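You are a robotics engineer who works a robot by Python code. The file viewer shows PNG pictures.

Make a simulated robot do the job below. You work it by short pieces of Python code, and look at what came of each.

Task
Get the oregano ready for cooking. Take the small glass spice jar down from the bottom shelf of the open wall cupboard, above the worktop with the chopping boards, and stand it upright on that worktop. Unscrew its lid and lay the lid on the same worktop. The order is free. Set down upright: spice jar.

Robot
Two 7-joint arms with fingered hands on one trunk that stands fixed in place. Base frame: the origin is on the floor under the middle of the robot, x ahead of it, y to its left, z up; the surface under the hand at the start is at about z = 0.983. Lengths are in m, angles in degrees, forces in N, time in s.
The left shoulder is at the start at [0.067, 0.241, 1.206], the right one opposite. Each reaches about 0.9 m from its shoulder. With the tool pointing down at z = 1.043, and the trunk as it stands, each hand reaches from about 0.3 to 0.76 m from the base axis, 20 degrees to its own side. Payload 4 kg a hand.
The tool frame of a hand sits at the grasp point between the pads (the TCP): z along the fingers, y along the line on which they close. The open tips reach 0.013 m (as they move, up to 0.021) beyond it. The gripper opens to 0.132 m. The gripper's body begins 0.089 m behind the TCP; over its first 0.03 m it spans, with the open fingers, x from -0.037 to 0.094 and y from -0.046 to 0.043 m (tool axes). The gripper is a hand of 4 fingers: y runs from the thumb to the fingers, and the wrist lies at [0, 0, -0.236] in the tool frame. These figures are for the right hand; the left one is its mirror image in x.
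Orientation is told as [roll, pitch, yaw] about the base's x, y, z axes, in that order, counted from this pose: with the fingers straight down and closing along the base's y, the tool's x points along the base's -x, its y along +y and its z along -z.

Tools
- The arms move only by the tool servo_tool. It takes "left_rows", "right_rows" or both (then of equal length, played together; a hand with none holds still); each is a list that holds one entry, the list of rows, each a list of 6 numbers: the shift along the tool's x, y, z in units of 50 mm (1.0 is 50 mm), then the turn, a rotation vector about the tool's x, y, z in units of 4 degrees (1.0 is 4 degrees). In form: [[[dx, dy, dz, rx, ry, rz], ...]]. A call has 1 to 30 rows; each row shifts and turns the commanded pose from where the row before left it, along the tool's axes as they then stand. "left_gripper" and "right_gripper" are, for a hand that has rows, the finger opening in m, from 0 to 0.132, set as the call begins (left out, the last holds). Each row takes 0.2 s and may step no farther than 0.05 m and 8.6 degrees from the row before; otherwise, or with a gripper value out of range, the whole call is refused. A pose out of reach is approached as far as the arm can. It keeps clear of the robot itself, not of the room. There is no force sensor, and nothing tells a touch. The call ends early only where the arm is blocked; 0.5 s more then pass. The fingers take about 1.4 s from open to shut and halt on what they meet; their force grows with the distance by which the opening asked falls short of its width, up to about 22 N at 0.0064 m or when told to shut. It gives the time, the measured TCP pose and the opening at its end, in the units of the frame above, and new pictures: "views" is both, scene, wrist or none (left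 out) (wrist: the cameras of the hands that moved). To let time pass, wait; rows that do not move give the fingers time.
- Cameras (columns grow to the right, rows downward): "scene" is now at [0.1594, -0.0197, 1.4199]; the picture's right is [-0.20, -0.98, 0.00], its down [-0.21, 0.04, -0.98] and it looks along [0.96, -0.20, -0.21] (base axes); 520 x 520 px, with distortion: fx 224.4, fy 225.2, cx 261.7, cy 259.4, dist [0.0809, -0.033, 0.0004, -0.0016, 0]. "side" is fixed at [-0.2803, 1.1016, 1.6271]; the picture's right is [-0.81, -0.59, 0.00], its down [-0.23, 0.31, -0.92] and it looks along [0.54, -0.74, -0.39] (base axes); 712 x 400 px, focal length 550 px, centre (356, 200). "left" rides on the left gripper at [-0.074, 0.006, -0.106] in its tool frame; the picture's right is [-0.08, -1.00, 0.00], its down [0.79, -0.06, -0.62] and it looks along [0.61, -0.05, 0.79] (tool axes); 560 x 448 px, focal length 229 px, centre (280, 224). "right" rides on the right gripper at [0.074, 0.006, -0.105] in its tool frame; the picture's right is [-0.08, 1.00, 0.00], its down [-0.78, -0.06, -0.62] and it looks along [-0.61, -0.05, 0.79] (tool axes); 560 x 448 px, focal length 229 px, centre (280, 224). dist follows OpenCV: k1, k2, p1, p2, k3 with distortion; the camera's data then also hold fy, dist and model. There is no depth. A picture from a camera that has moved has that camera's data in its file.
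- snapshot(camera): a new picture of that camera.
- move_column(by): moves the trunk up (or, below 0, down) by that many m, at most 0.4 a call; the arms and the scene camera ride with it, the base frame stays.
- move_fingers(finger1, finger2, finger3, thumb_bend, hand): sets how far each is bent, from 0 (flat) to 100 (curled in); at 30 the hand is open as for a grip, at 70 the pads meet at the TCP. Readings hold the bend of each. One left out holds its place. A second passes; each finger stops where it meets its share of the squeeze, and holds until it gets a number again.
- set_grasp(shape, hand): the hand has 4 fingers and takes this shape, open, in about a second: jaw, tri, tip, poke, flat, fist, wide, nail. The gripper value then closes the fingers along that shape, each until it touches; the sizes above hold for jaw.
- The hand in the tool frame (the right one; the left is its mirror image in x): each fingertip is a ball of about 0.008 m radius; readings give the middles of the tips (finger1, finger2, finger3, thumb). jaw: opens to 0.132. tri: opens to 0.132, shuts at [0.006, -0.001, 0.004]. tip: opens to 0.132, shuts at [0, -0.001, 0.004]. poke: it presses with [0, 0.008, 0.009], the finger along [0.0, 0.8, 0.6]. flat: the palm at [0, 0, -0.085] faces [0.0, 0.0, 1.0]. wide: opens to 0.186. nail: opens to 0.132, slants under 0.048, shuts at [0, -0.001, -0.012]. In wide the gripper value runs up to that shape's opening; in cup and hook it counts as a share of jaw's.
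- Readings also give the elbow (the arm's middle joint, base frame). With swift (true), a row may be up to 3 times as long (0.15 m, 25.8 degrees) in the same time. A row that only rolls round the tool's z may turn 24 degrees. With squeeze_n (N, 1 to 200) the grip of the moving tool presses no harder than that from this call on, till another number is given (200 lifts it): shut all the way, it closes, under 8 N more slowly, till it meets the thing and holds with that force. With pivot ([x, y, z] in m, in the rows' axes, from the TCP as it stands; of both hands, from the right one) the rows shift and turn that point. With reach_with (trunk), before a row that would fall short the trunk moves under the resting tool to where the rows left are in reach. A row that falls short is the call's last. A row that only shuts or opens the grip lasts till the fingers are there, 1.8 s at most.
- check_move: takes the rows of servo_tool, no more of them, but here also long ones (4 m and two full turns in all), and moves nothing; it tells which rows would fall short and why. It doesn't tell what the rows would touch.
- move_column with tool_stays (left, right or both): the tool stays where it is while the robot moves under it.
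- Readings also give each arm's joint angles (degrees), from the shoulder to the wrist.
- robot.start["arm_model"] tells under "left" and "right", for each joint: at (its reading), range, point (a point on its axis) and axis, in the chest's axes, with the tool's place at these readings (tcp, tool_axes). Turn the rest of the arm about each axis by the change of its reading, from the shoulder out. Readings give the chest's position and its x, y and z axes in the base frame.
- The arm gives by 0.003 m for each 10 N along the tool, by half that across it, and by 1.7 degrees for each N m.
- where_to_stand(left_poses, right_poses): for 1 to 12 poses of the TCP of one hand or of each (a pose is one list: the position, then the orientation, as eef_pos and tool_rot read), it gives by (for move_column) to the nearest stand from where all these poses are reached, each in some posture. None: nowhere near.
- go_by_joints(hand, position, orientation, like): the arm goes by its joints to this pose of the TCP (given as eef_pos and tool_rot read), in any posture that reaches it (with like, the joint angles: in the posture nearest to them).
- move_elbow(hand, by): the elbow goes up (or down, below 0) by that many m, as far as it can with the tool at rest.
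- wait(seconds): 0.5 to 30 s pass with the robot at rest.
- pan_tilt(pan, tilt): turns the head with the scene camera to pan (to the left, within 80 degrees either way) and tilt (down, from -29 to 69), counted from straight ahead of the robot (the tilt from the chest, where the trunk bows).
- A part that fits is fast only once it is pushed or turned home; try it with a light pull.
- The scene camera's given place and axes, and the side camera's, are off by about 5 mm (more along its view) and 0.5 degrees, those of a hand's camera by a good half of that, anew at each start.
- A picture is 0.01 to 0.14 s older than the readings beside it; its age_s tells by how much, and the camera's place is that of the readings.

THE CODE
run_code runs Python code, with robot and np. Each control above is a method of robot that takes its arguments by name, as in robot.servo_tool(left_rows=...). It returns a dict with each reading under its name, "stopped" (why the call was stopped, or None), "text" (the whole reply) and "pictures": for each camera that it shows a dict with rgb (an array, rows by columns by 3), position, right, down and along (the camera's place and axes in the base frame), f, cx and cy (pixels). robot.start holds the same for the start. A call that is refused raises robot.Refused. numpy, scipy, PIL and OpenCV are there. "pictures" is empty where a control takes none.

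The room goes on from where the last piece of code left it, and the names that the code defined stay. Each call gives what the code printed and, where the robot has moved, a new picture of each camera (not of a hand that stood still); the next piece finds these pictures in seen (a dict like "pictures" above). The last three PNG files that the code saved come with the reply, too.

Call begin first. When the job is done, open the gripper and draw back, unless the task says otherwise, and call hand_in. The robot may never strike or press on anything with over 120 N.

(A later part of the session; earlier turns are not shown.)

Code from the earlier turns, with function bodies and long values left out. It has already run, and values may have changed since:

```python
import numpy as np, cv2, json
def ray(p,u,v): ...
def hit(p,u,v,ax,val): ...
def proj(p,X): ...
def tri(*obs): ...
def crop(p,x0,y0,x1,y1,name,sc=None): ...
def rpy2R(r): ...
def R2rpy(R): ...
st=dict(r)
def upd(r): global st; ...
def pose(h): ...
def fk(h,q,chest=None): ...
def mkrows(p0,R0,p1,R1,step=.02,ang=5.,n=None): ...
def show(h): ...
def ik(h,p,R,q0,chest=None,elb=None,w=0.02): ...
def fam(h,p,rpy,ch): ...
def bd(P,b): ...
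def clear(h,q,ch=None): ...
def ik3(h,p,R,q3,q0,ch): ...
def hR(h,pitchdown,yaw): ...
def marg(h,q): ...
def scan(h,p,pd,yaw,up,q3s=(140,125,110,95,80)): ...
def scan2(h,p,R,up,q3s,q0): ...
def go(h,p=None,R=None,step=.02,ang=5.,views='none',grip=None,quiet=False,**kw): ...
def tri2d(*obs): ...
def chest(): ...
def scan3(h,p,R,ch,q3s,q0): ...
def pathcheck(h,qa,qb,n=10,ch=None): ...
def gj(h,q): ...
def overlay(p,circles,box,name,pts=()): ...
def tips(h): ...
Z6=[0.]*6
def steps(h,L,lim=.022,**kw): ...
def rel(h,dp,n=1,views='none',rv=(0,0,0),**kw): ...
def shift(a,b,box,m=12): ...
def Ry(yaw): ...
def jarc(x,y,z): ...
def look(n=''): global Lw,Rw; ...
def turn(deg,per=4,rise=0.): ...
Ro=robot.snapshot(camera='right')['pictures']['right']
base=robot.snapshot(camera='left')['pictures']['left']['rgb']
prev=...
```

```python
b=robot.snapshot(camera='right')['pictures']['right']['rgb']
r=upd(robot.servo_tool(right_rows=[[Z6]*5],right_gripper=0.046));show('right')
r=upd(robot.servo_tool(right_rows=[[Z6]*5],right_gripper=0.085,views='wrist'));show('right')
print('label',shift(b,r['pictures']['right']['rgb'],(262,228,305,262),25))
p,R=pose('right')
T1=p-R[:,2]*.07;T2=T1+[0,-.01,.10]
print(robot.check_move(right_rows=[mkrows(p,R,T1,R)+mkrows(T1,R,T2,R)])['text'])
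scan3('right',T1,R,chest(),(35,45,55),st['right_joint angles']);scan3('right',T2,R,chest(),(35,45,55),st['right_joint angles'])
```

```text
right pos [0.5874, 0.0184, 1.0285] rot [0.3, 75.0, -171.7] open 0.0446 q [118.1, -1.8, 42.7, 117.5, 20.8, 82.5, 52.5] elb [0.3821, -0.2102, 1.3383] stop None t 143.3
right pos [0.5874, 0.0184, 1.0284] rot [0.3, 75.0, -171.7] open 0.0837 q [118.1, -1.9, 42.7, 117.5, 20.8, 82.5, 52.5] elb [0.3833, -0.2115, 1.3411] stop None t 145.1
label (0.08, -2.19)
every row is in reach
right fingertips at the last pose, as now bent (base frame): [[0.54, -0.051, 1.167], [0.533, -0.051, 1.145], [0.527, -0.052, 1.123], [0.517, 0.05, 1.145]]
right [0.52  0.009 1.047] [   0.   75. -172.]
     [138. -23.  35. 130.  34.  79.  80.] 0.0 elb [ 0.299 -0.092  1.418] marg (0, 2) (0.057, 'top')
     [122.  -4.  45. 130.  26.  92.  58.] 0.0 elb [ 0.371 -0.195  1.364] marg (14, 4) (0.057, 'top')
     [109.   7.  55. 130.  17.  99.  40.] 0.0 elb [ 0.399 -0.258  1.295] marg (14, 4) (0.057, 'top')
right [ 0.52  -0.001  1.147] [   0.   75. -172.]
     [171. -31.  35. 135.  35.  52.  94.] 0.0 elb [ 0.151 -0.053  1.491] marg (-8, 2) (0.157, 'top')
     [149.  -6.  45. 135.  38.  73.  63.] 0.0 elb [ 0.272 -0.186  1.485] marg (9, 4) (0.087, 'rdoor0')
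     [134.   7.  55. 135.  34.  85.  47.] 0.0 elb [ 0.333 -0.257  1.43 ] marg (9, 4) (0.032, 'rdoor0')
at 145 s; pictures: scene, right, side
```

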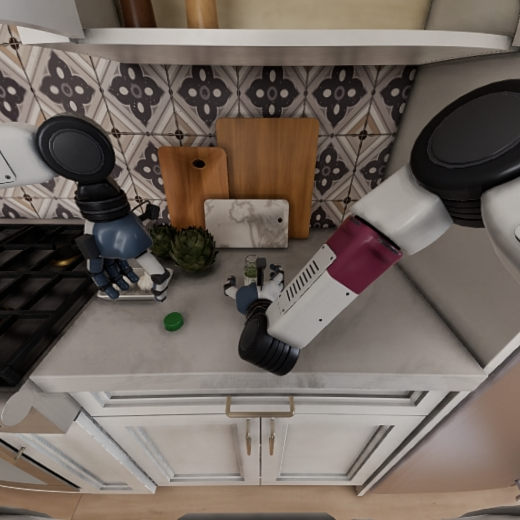

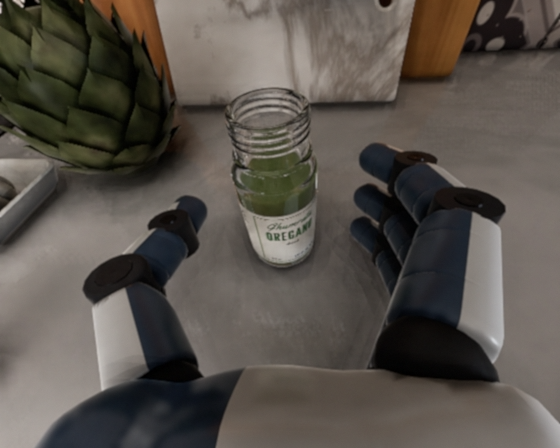

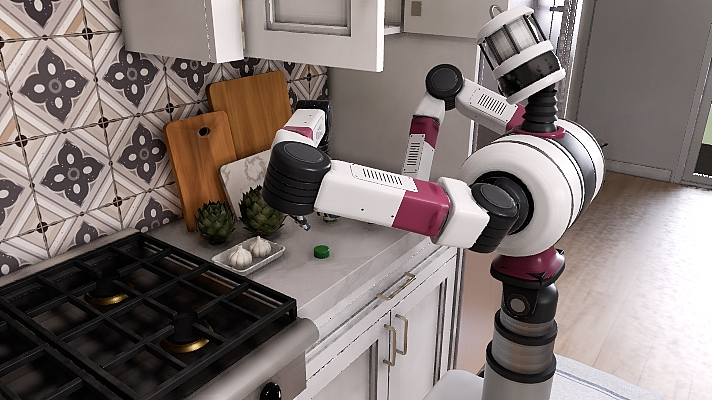

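```python
ok=steps('right',[(p-R[:,2]*.06+[0,0,.003],R),([.53,.01,1.10],hR('right',20,4)),([.535,-.02,1.14],hR('right',25,-5)),([.53,-.08,1.16],hR('right',30,-20))],lim=.03,step=.012)
r=upd(robot.servo_tool(left_rows=[[Z6]*4],right_rows=[[Z6]*4],left_gripper=.1,right_gripper=.11));show('left');show('right')
r=upd(robot.wait(seconds=2))
r=upd(robot.pan_tilt(pan=0,tilt=15))
crop(r['pictures']['scene'],0,0,520,520,'a.png',2)
```

```text
right pos [0.5307, 0.0098, 1.0468] rot [0.2, 75.0, -171.7] open 0.0837 q [123.0, -1.2, 47.1, 129.7, 25.2, 91.5, 53.9] elb [0.3782, -0.2127, 1.3518] stop None t 146.8
    clear (0.057, 'top')
right pos [0.5279, 0.0098, 1.0994] rot [0.0, 69.7, -176.0] open 0.0837 q [130.5, 3.2, 56.6, 129.5, 40.4, 85.8, 46.0] elb [0.3531, -0.2353, 1.398] stop None t 148.3
    clear (0.072, 'rdoor0')
right pos [0.537, -0.0204, 1.14] rot [-0.1, 64.8, 175.0] open 0.0837 q [135.6, 8.0, 61.7, 126.6, 55.3, 84.6, 39.4] elb [0.3357, -0.2591, 1.4219] stop None t 149.7
    clear (0.034, 'rdoor0')
right pos [0.5281, -0.0804, 1.1608] rot [-0.3, 60.2, 159.8] open 0.0837 q [138.7, 12.0, 63.6, 124.5, 69.8, 90.0, 38.9] elb [0.3224, -0.2851, 1.4367] stop None t 151.4
    clear (0.007, 'rdoor0')
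HALT
left pos [0.4692, 0.2204, 1.0993] rot [-0.1, 0.0, -20.2] open 0.0986 q [120.0, 49.5, 79.9, 111.1, -70.7, -93.2, 130.5] elb [0.2917, 0.4829, 1.3075] stop None t 153.1
right pos [0.5296, -0.0802, 1.1603] rot [-0.2, 60.2, 159.9] open 0.1105 q [138.7, 11.9, 63.6, 124.4, 69.8, 90.1, 38.9] elb [0.3185, -0.2865, 1.4364] stop None t 153.1
at 156 s; pictures: scene, right, left, side, a.png
```

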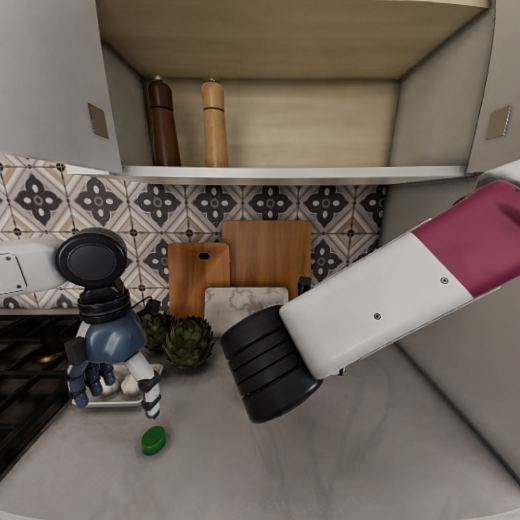

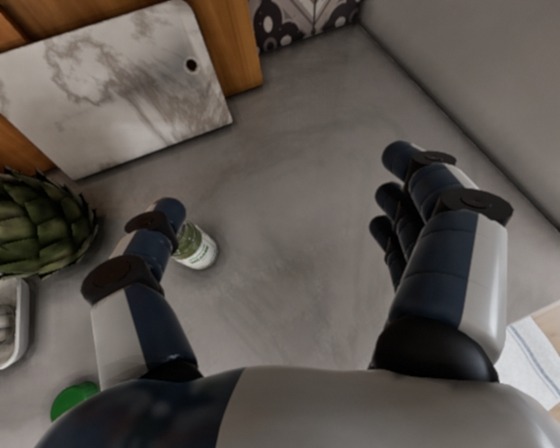

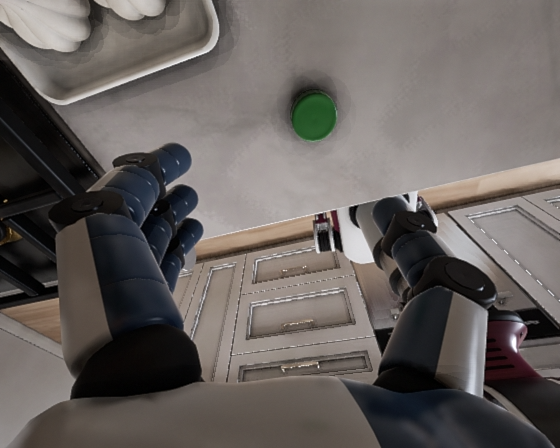

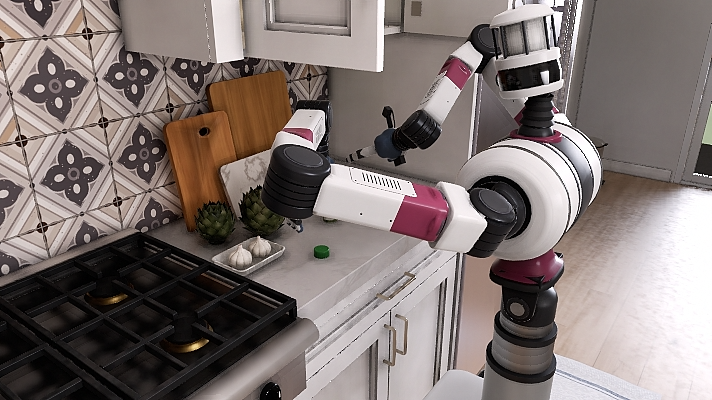

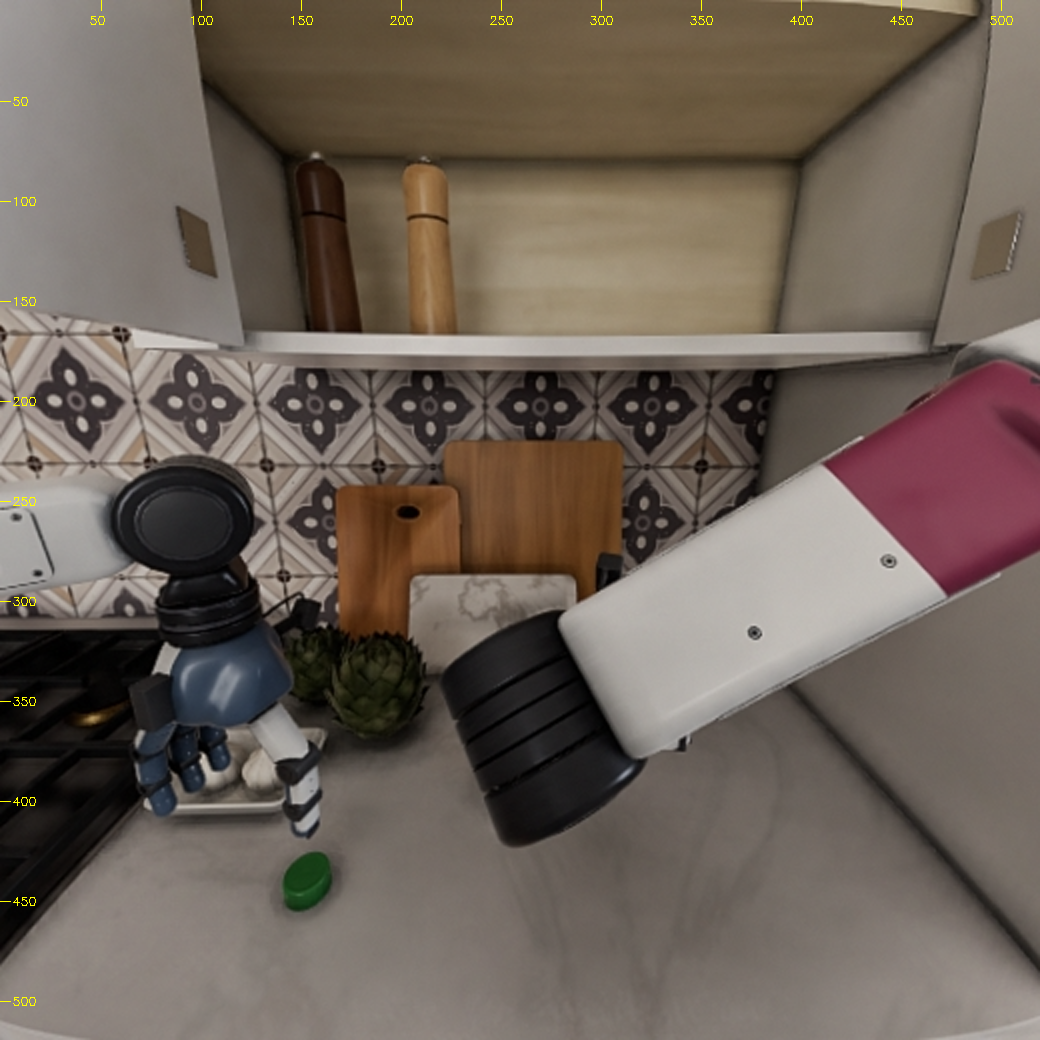

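```python
q,e=ik3('right',np.array([.535,-.11,1.13]),hR('right',35,-20),42,st['right_joint angles'],chest());print(q,e,marg('right',q))
pathcheck('right',st['right_joint angles'],q,4)
c0=clear('right',st['right_joint angles'])[0]
if marg('right',q)[0]>3 and all(clear('right',np.array(st['right_joint angles'])*(1-s_)+q*s_)[0]>=c0 for s_ in (.25,.5,.75,1)):
    gj('right',q)
upd(robot.move_elbow(hand='left',by=-.06));show('left')
r=robot.pan_tilt(pan=-25,tilt=-15);Sz=r['pictures']['scene'];crop(Sz,0,0,520,520,'a.png',2)
r=upd(robot.pan_tilt(pan=0,tilt=28));crop(r['pictures']['scene'],100,200,380,400,'b.png')
crop(robot.snapshot(camera='side')['pictures']['side'],180,0,480,300,'c.png')
```

```text
[156.436   1.855  42.    126.517  77.357  60.088  44.979] 1.788366323252419e-15 (14, 1)
   0.0 tcp [ 0.529 -0.079  1.161] z [ 0.82 -0.3  -0.5 ] x [ 0.47 -0.17  0.87] elb [ 0.319 -0.285  1.436] wr [ 0.336 -0.009  1.278] (0.008, 'rdoor0') (0.14, 'top')
   0.25 tcp [ 0.53  -0.08   1.149] z [ 0.81 -0.28 -0.52] x [ 0.49 -0.16  0.86] elb [ 0.304 -0.271  1.454] wr [ 0.339 -0.013  1.271] (0.009, 'rdoor0') (0.127, 'top')
   0.5 tcp [ 0.531 -0.086  1.139] z [ 0.8  -0.27 -0.54] x [ 0.51 -0.16  0.84] elb [ 0.286 -0.258  1.471] wr [ 0.342 -0.021  1.266] (0.018, 'rdoor0') (0.117, 'top')
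   0.75 tcp [ 0.533 -0.096  1.133] z [ 0.78 -0.27 -0.56] x [ 0.53 -0.17  0.83] elb [ 0.267 -0.245  1.486] wr [ 0.347 -0.031  1.264] (0.03, 'rdoor0') (0.111, 'top')
   1.0 tcp [ 0.535 -0.11   1.13 ] z [ 0.77 -0.28 -0.57] x [ 0.54 -0.2   0.82] elb [ 0.246 -0.231  1.499] wr [ 0.353 -0.044  1.266] (0.044, 'rdoor0') (0.11, 'top')
right pos [0.5345, -0.1095, 1.1288] rot [-0.3, 55.2, 159.8] open 0.1105 q [156.2, 1.6, 41.9, 126.6, 77.0, 60.2, 45.6] elb [0.2431, -0.2291, 1.5009] stop None t 157.6
    want [156.   2.  42. 127.  77.  60.  45.] clear (0.044, 'rdoor0')
left pos [0.4677, 0.22, 1.1003] rot [-0.1, 0.0, -20.2] open 0.0987 q [104.6, 49.5, 100.0, 111.2, -76.7, -104.1, 133.8] elb [0.31, 0.4826, 1.2525] stop None t 158.7
at 162 s; pictures: scene, right, side, a.png, b.png, c.png
```

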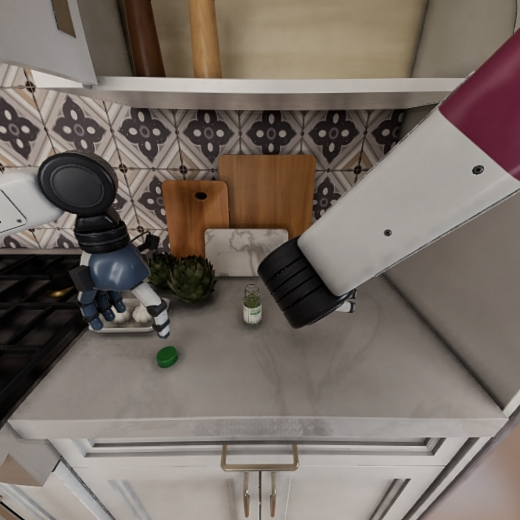

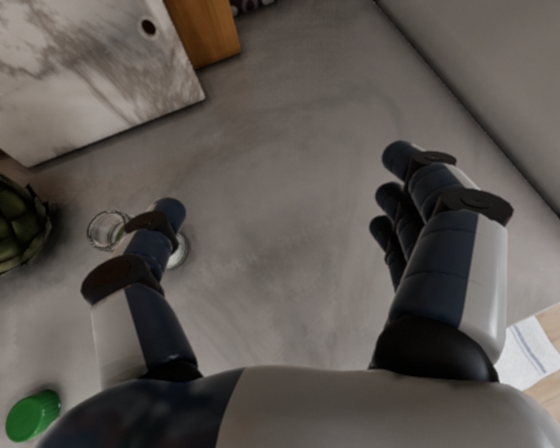

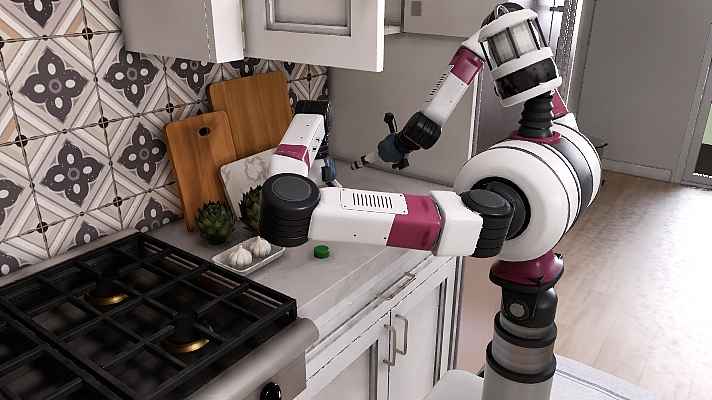

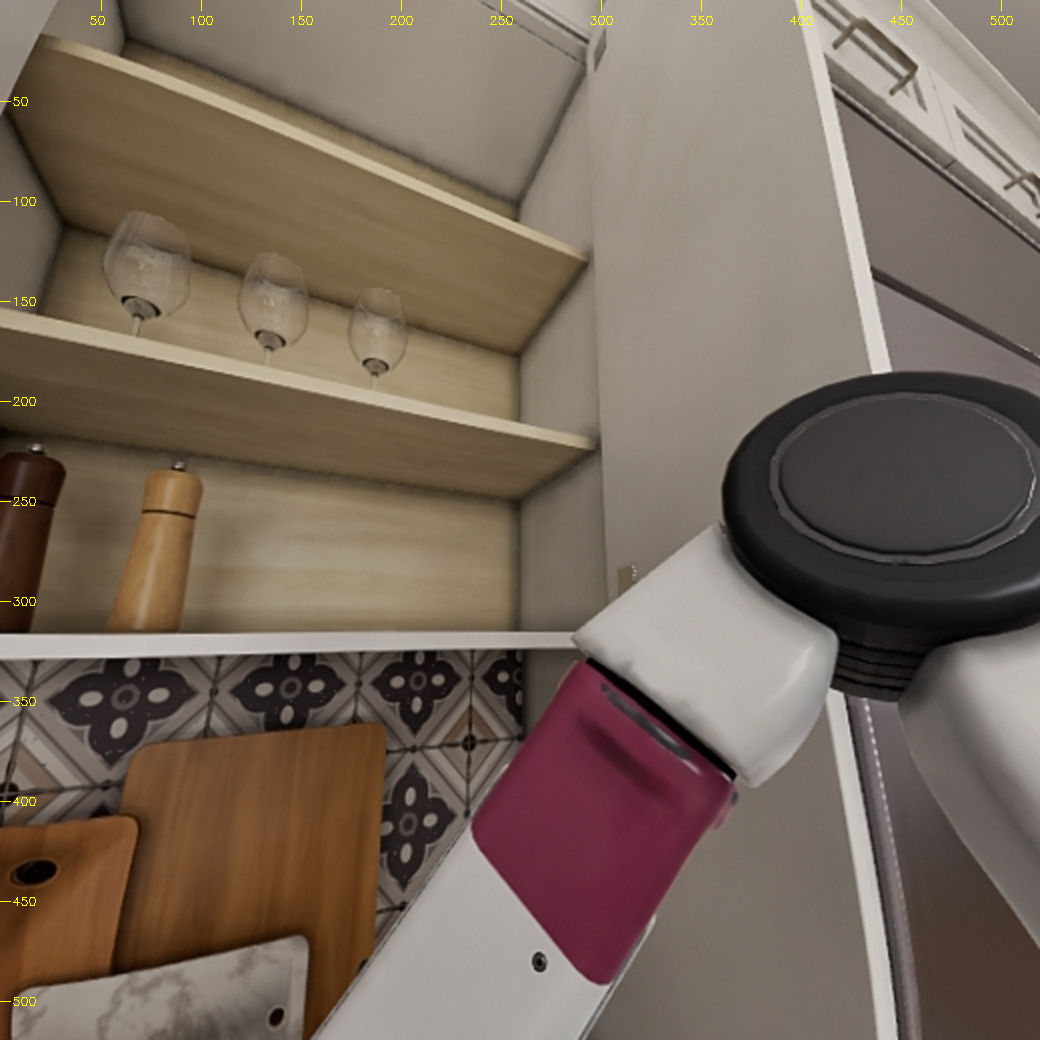

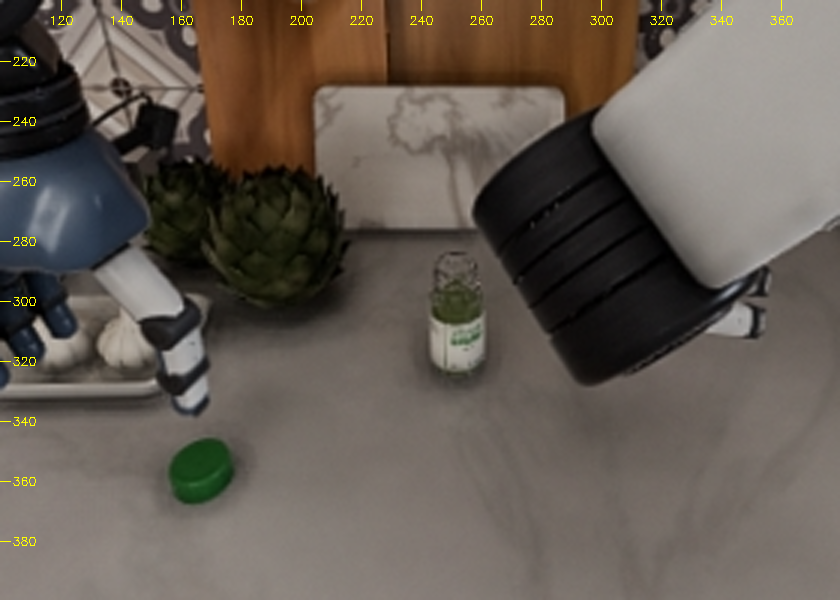

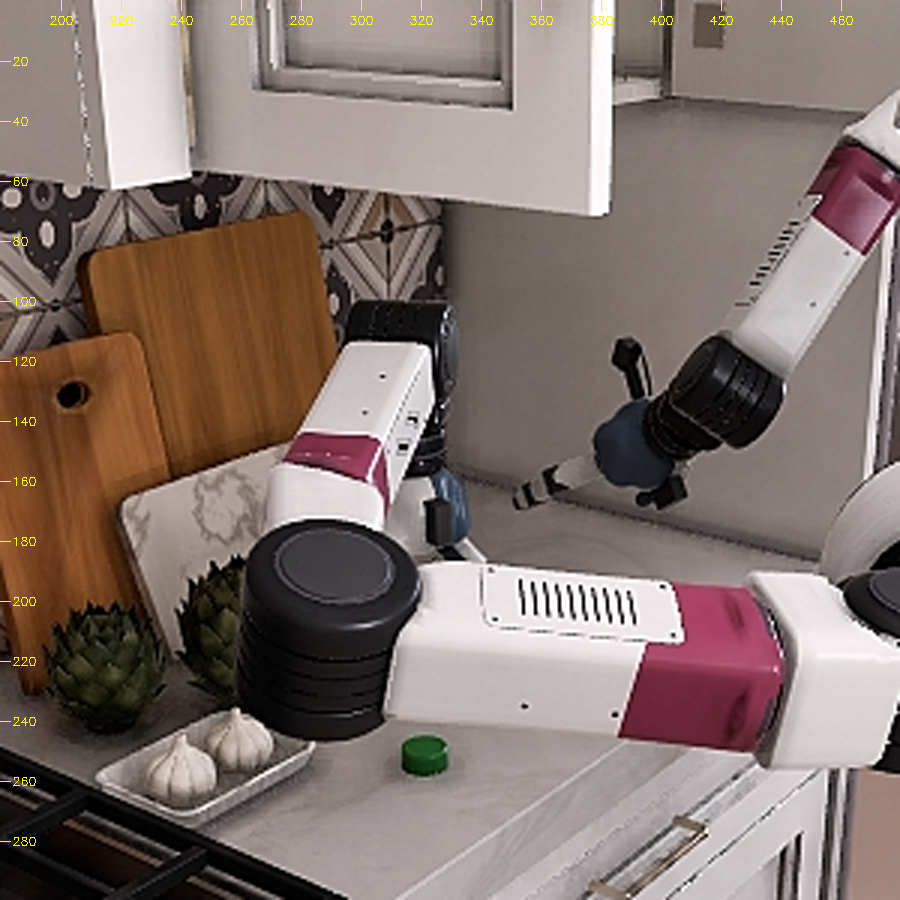

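Request:
hand_in()

```text
Handed in.
```

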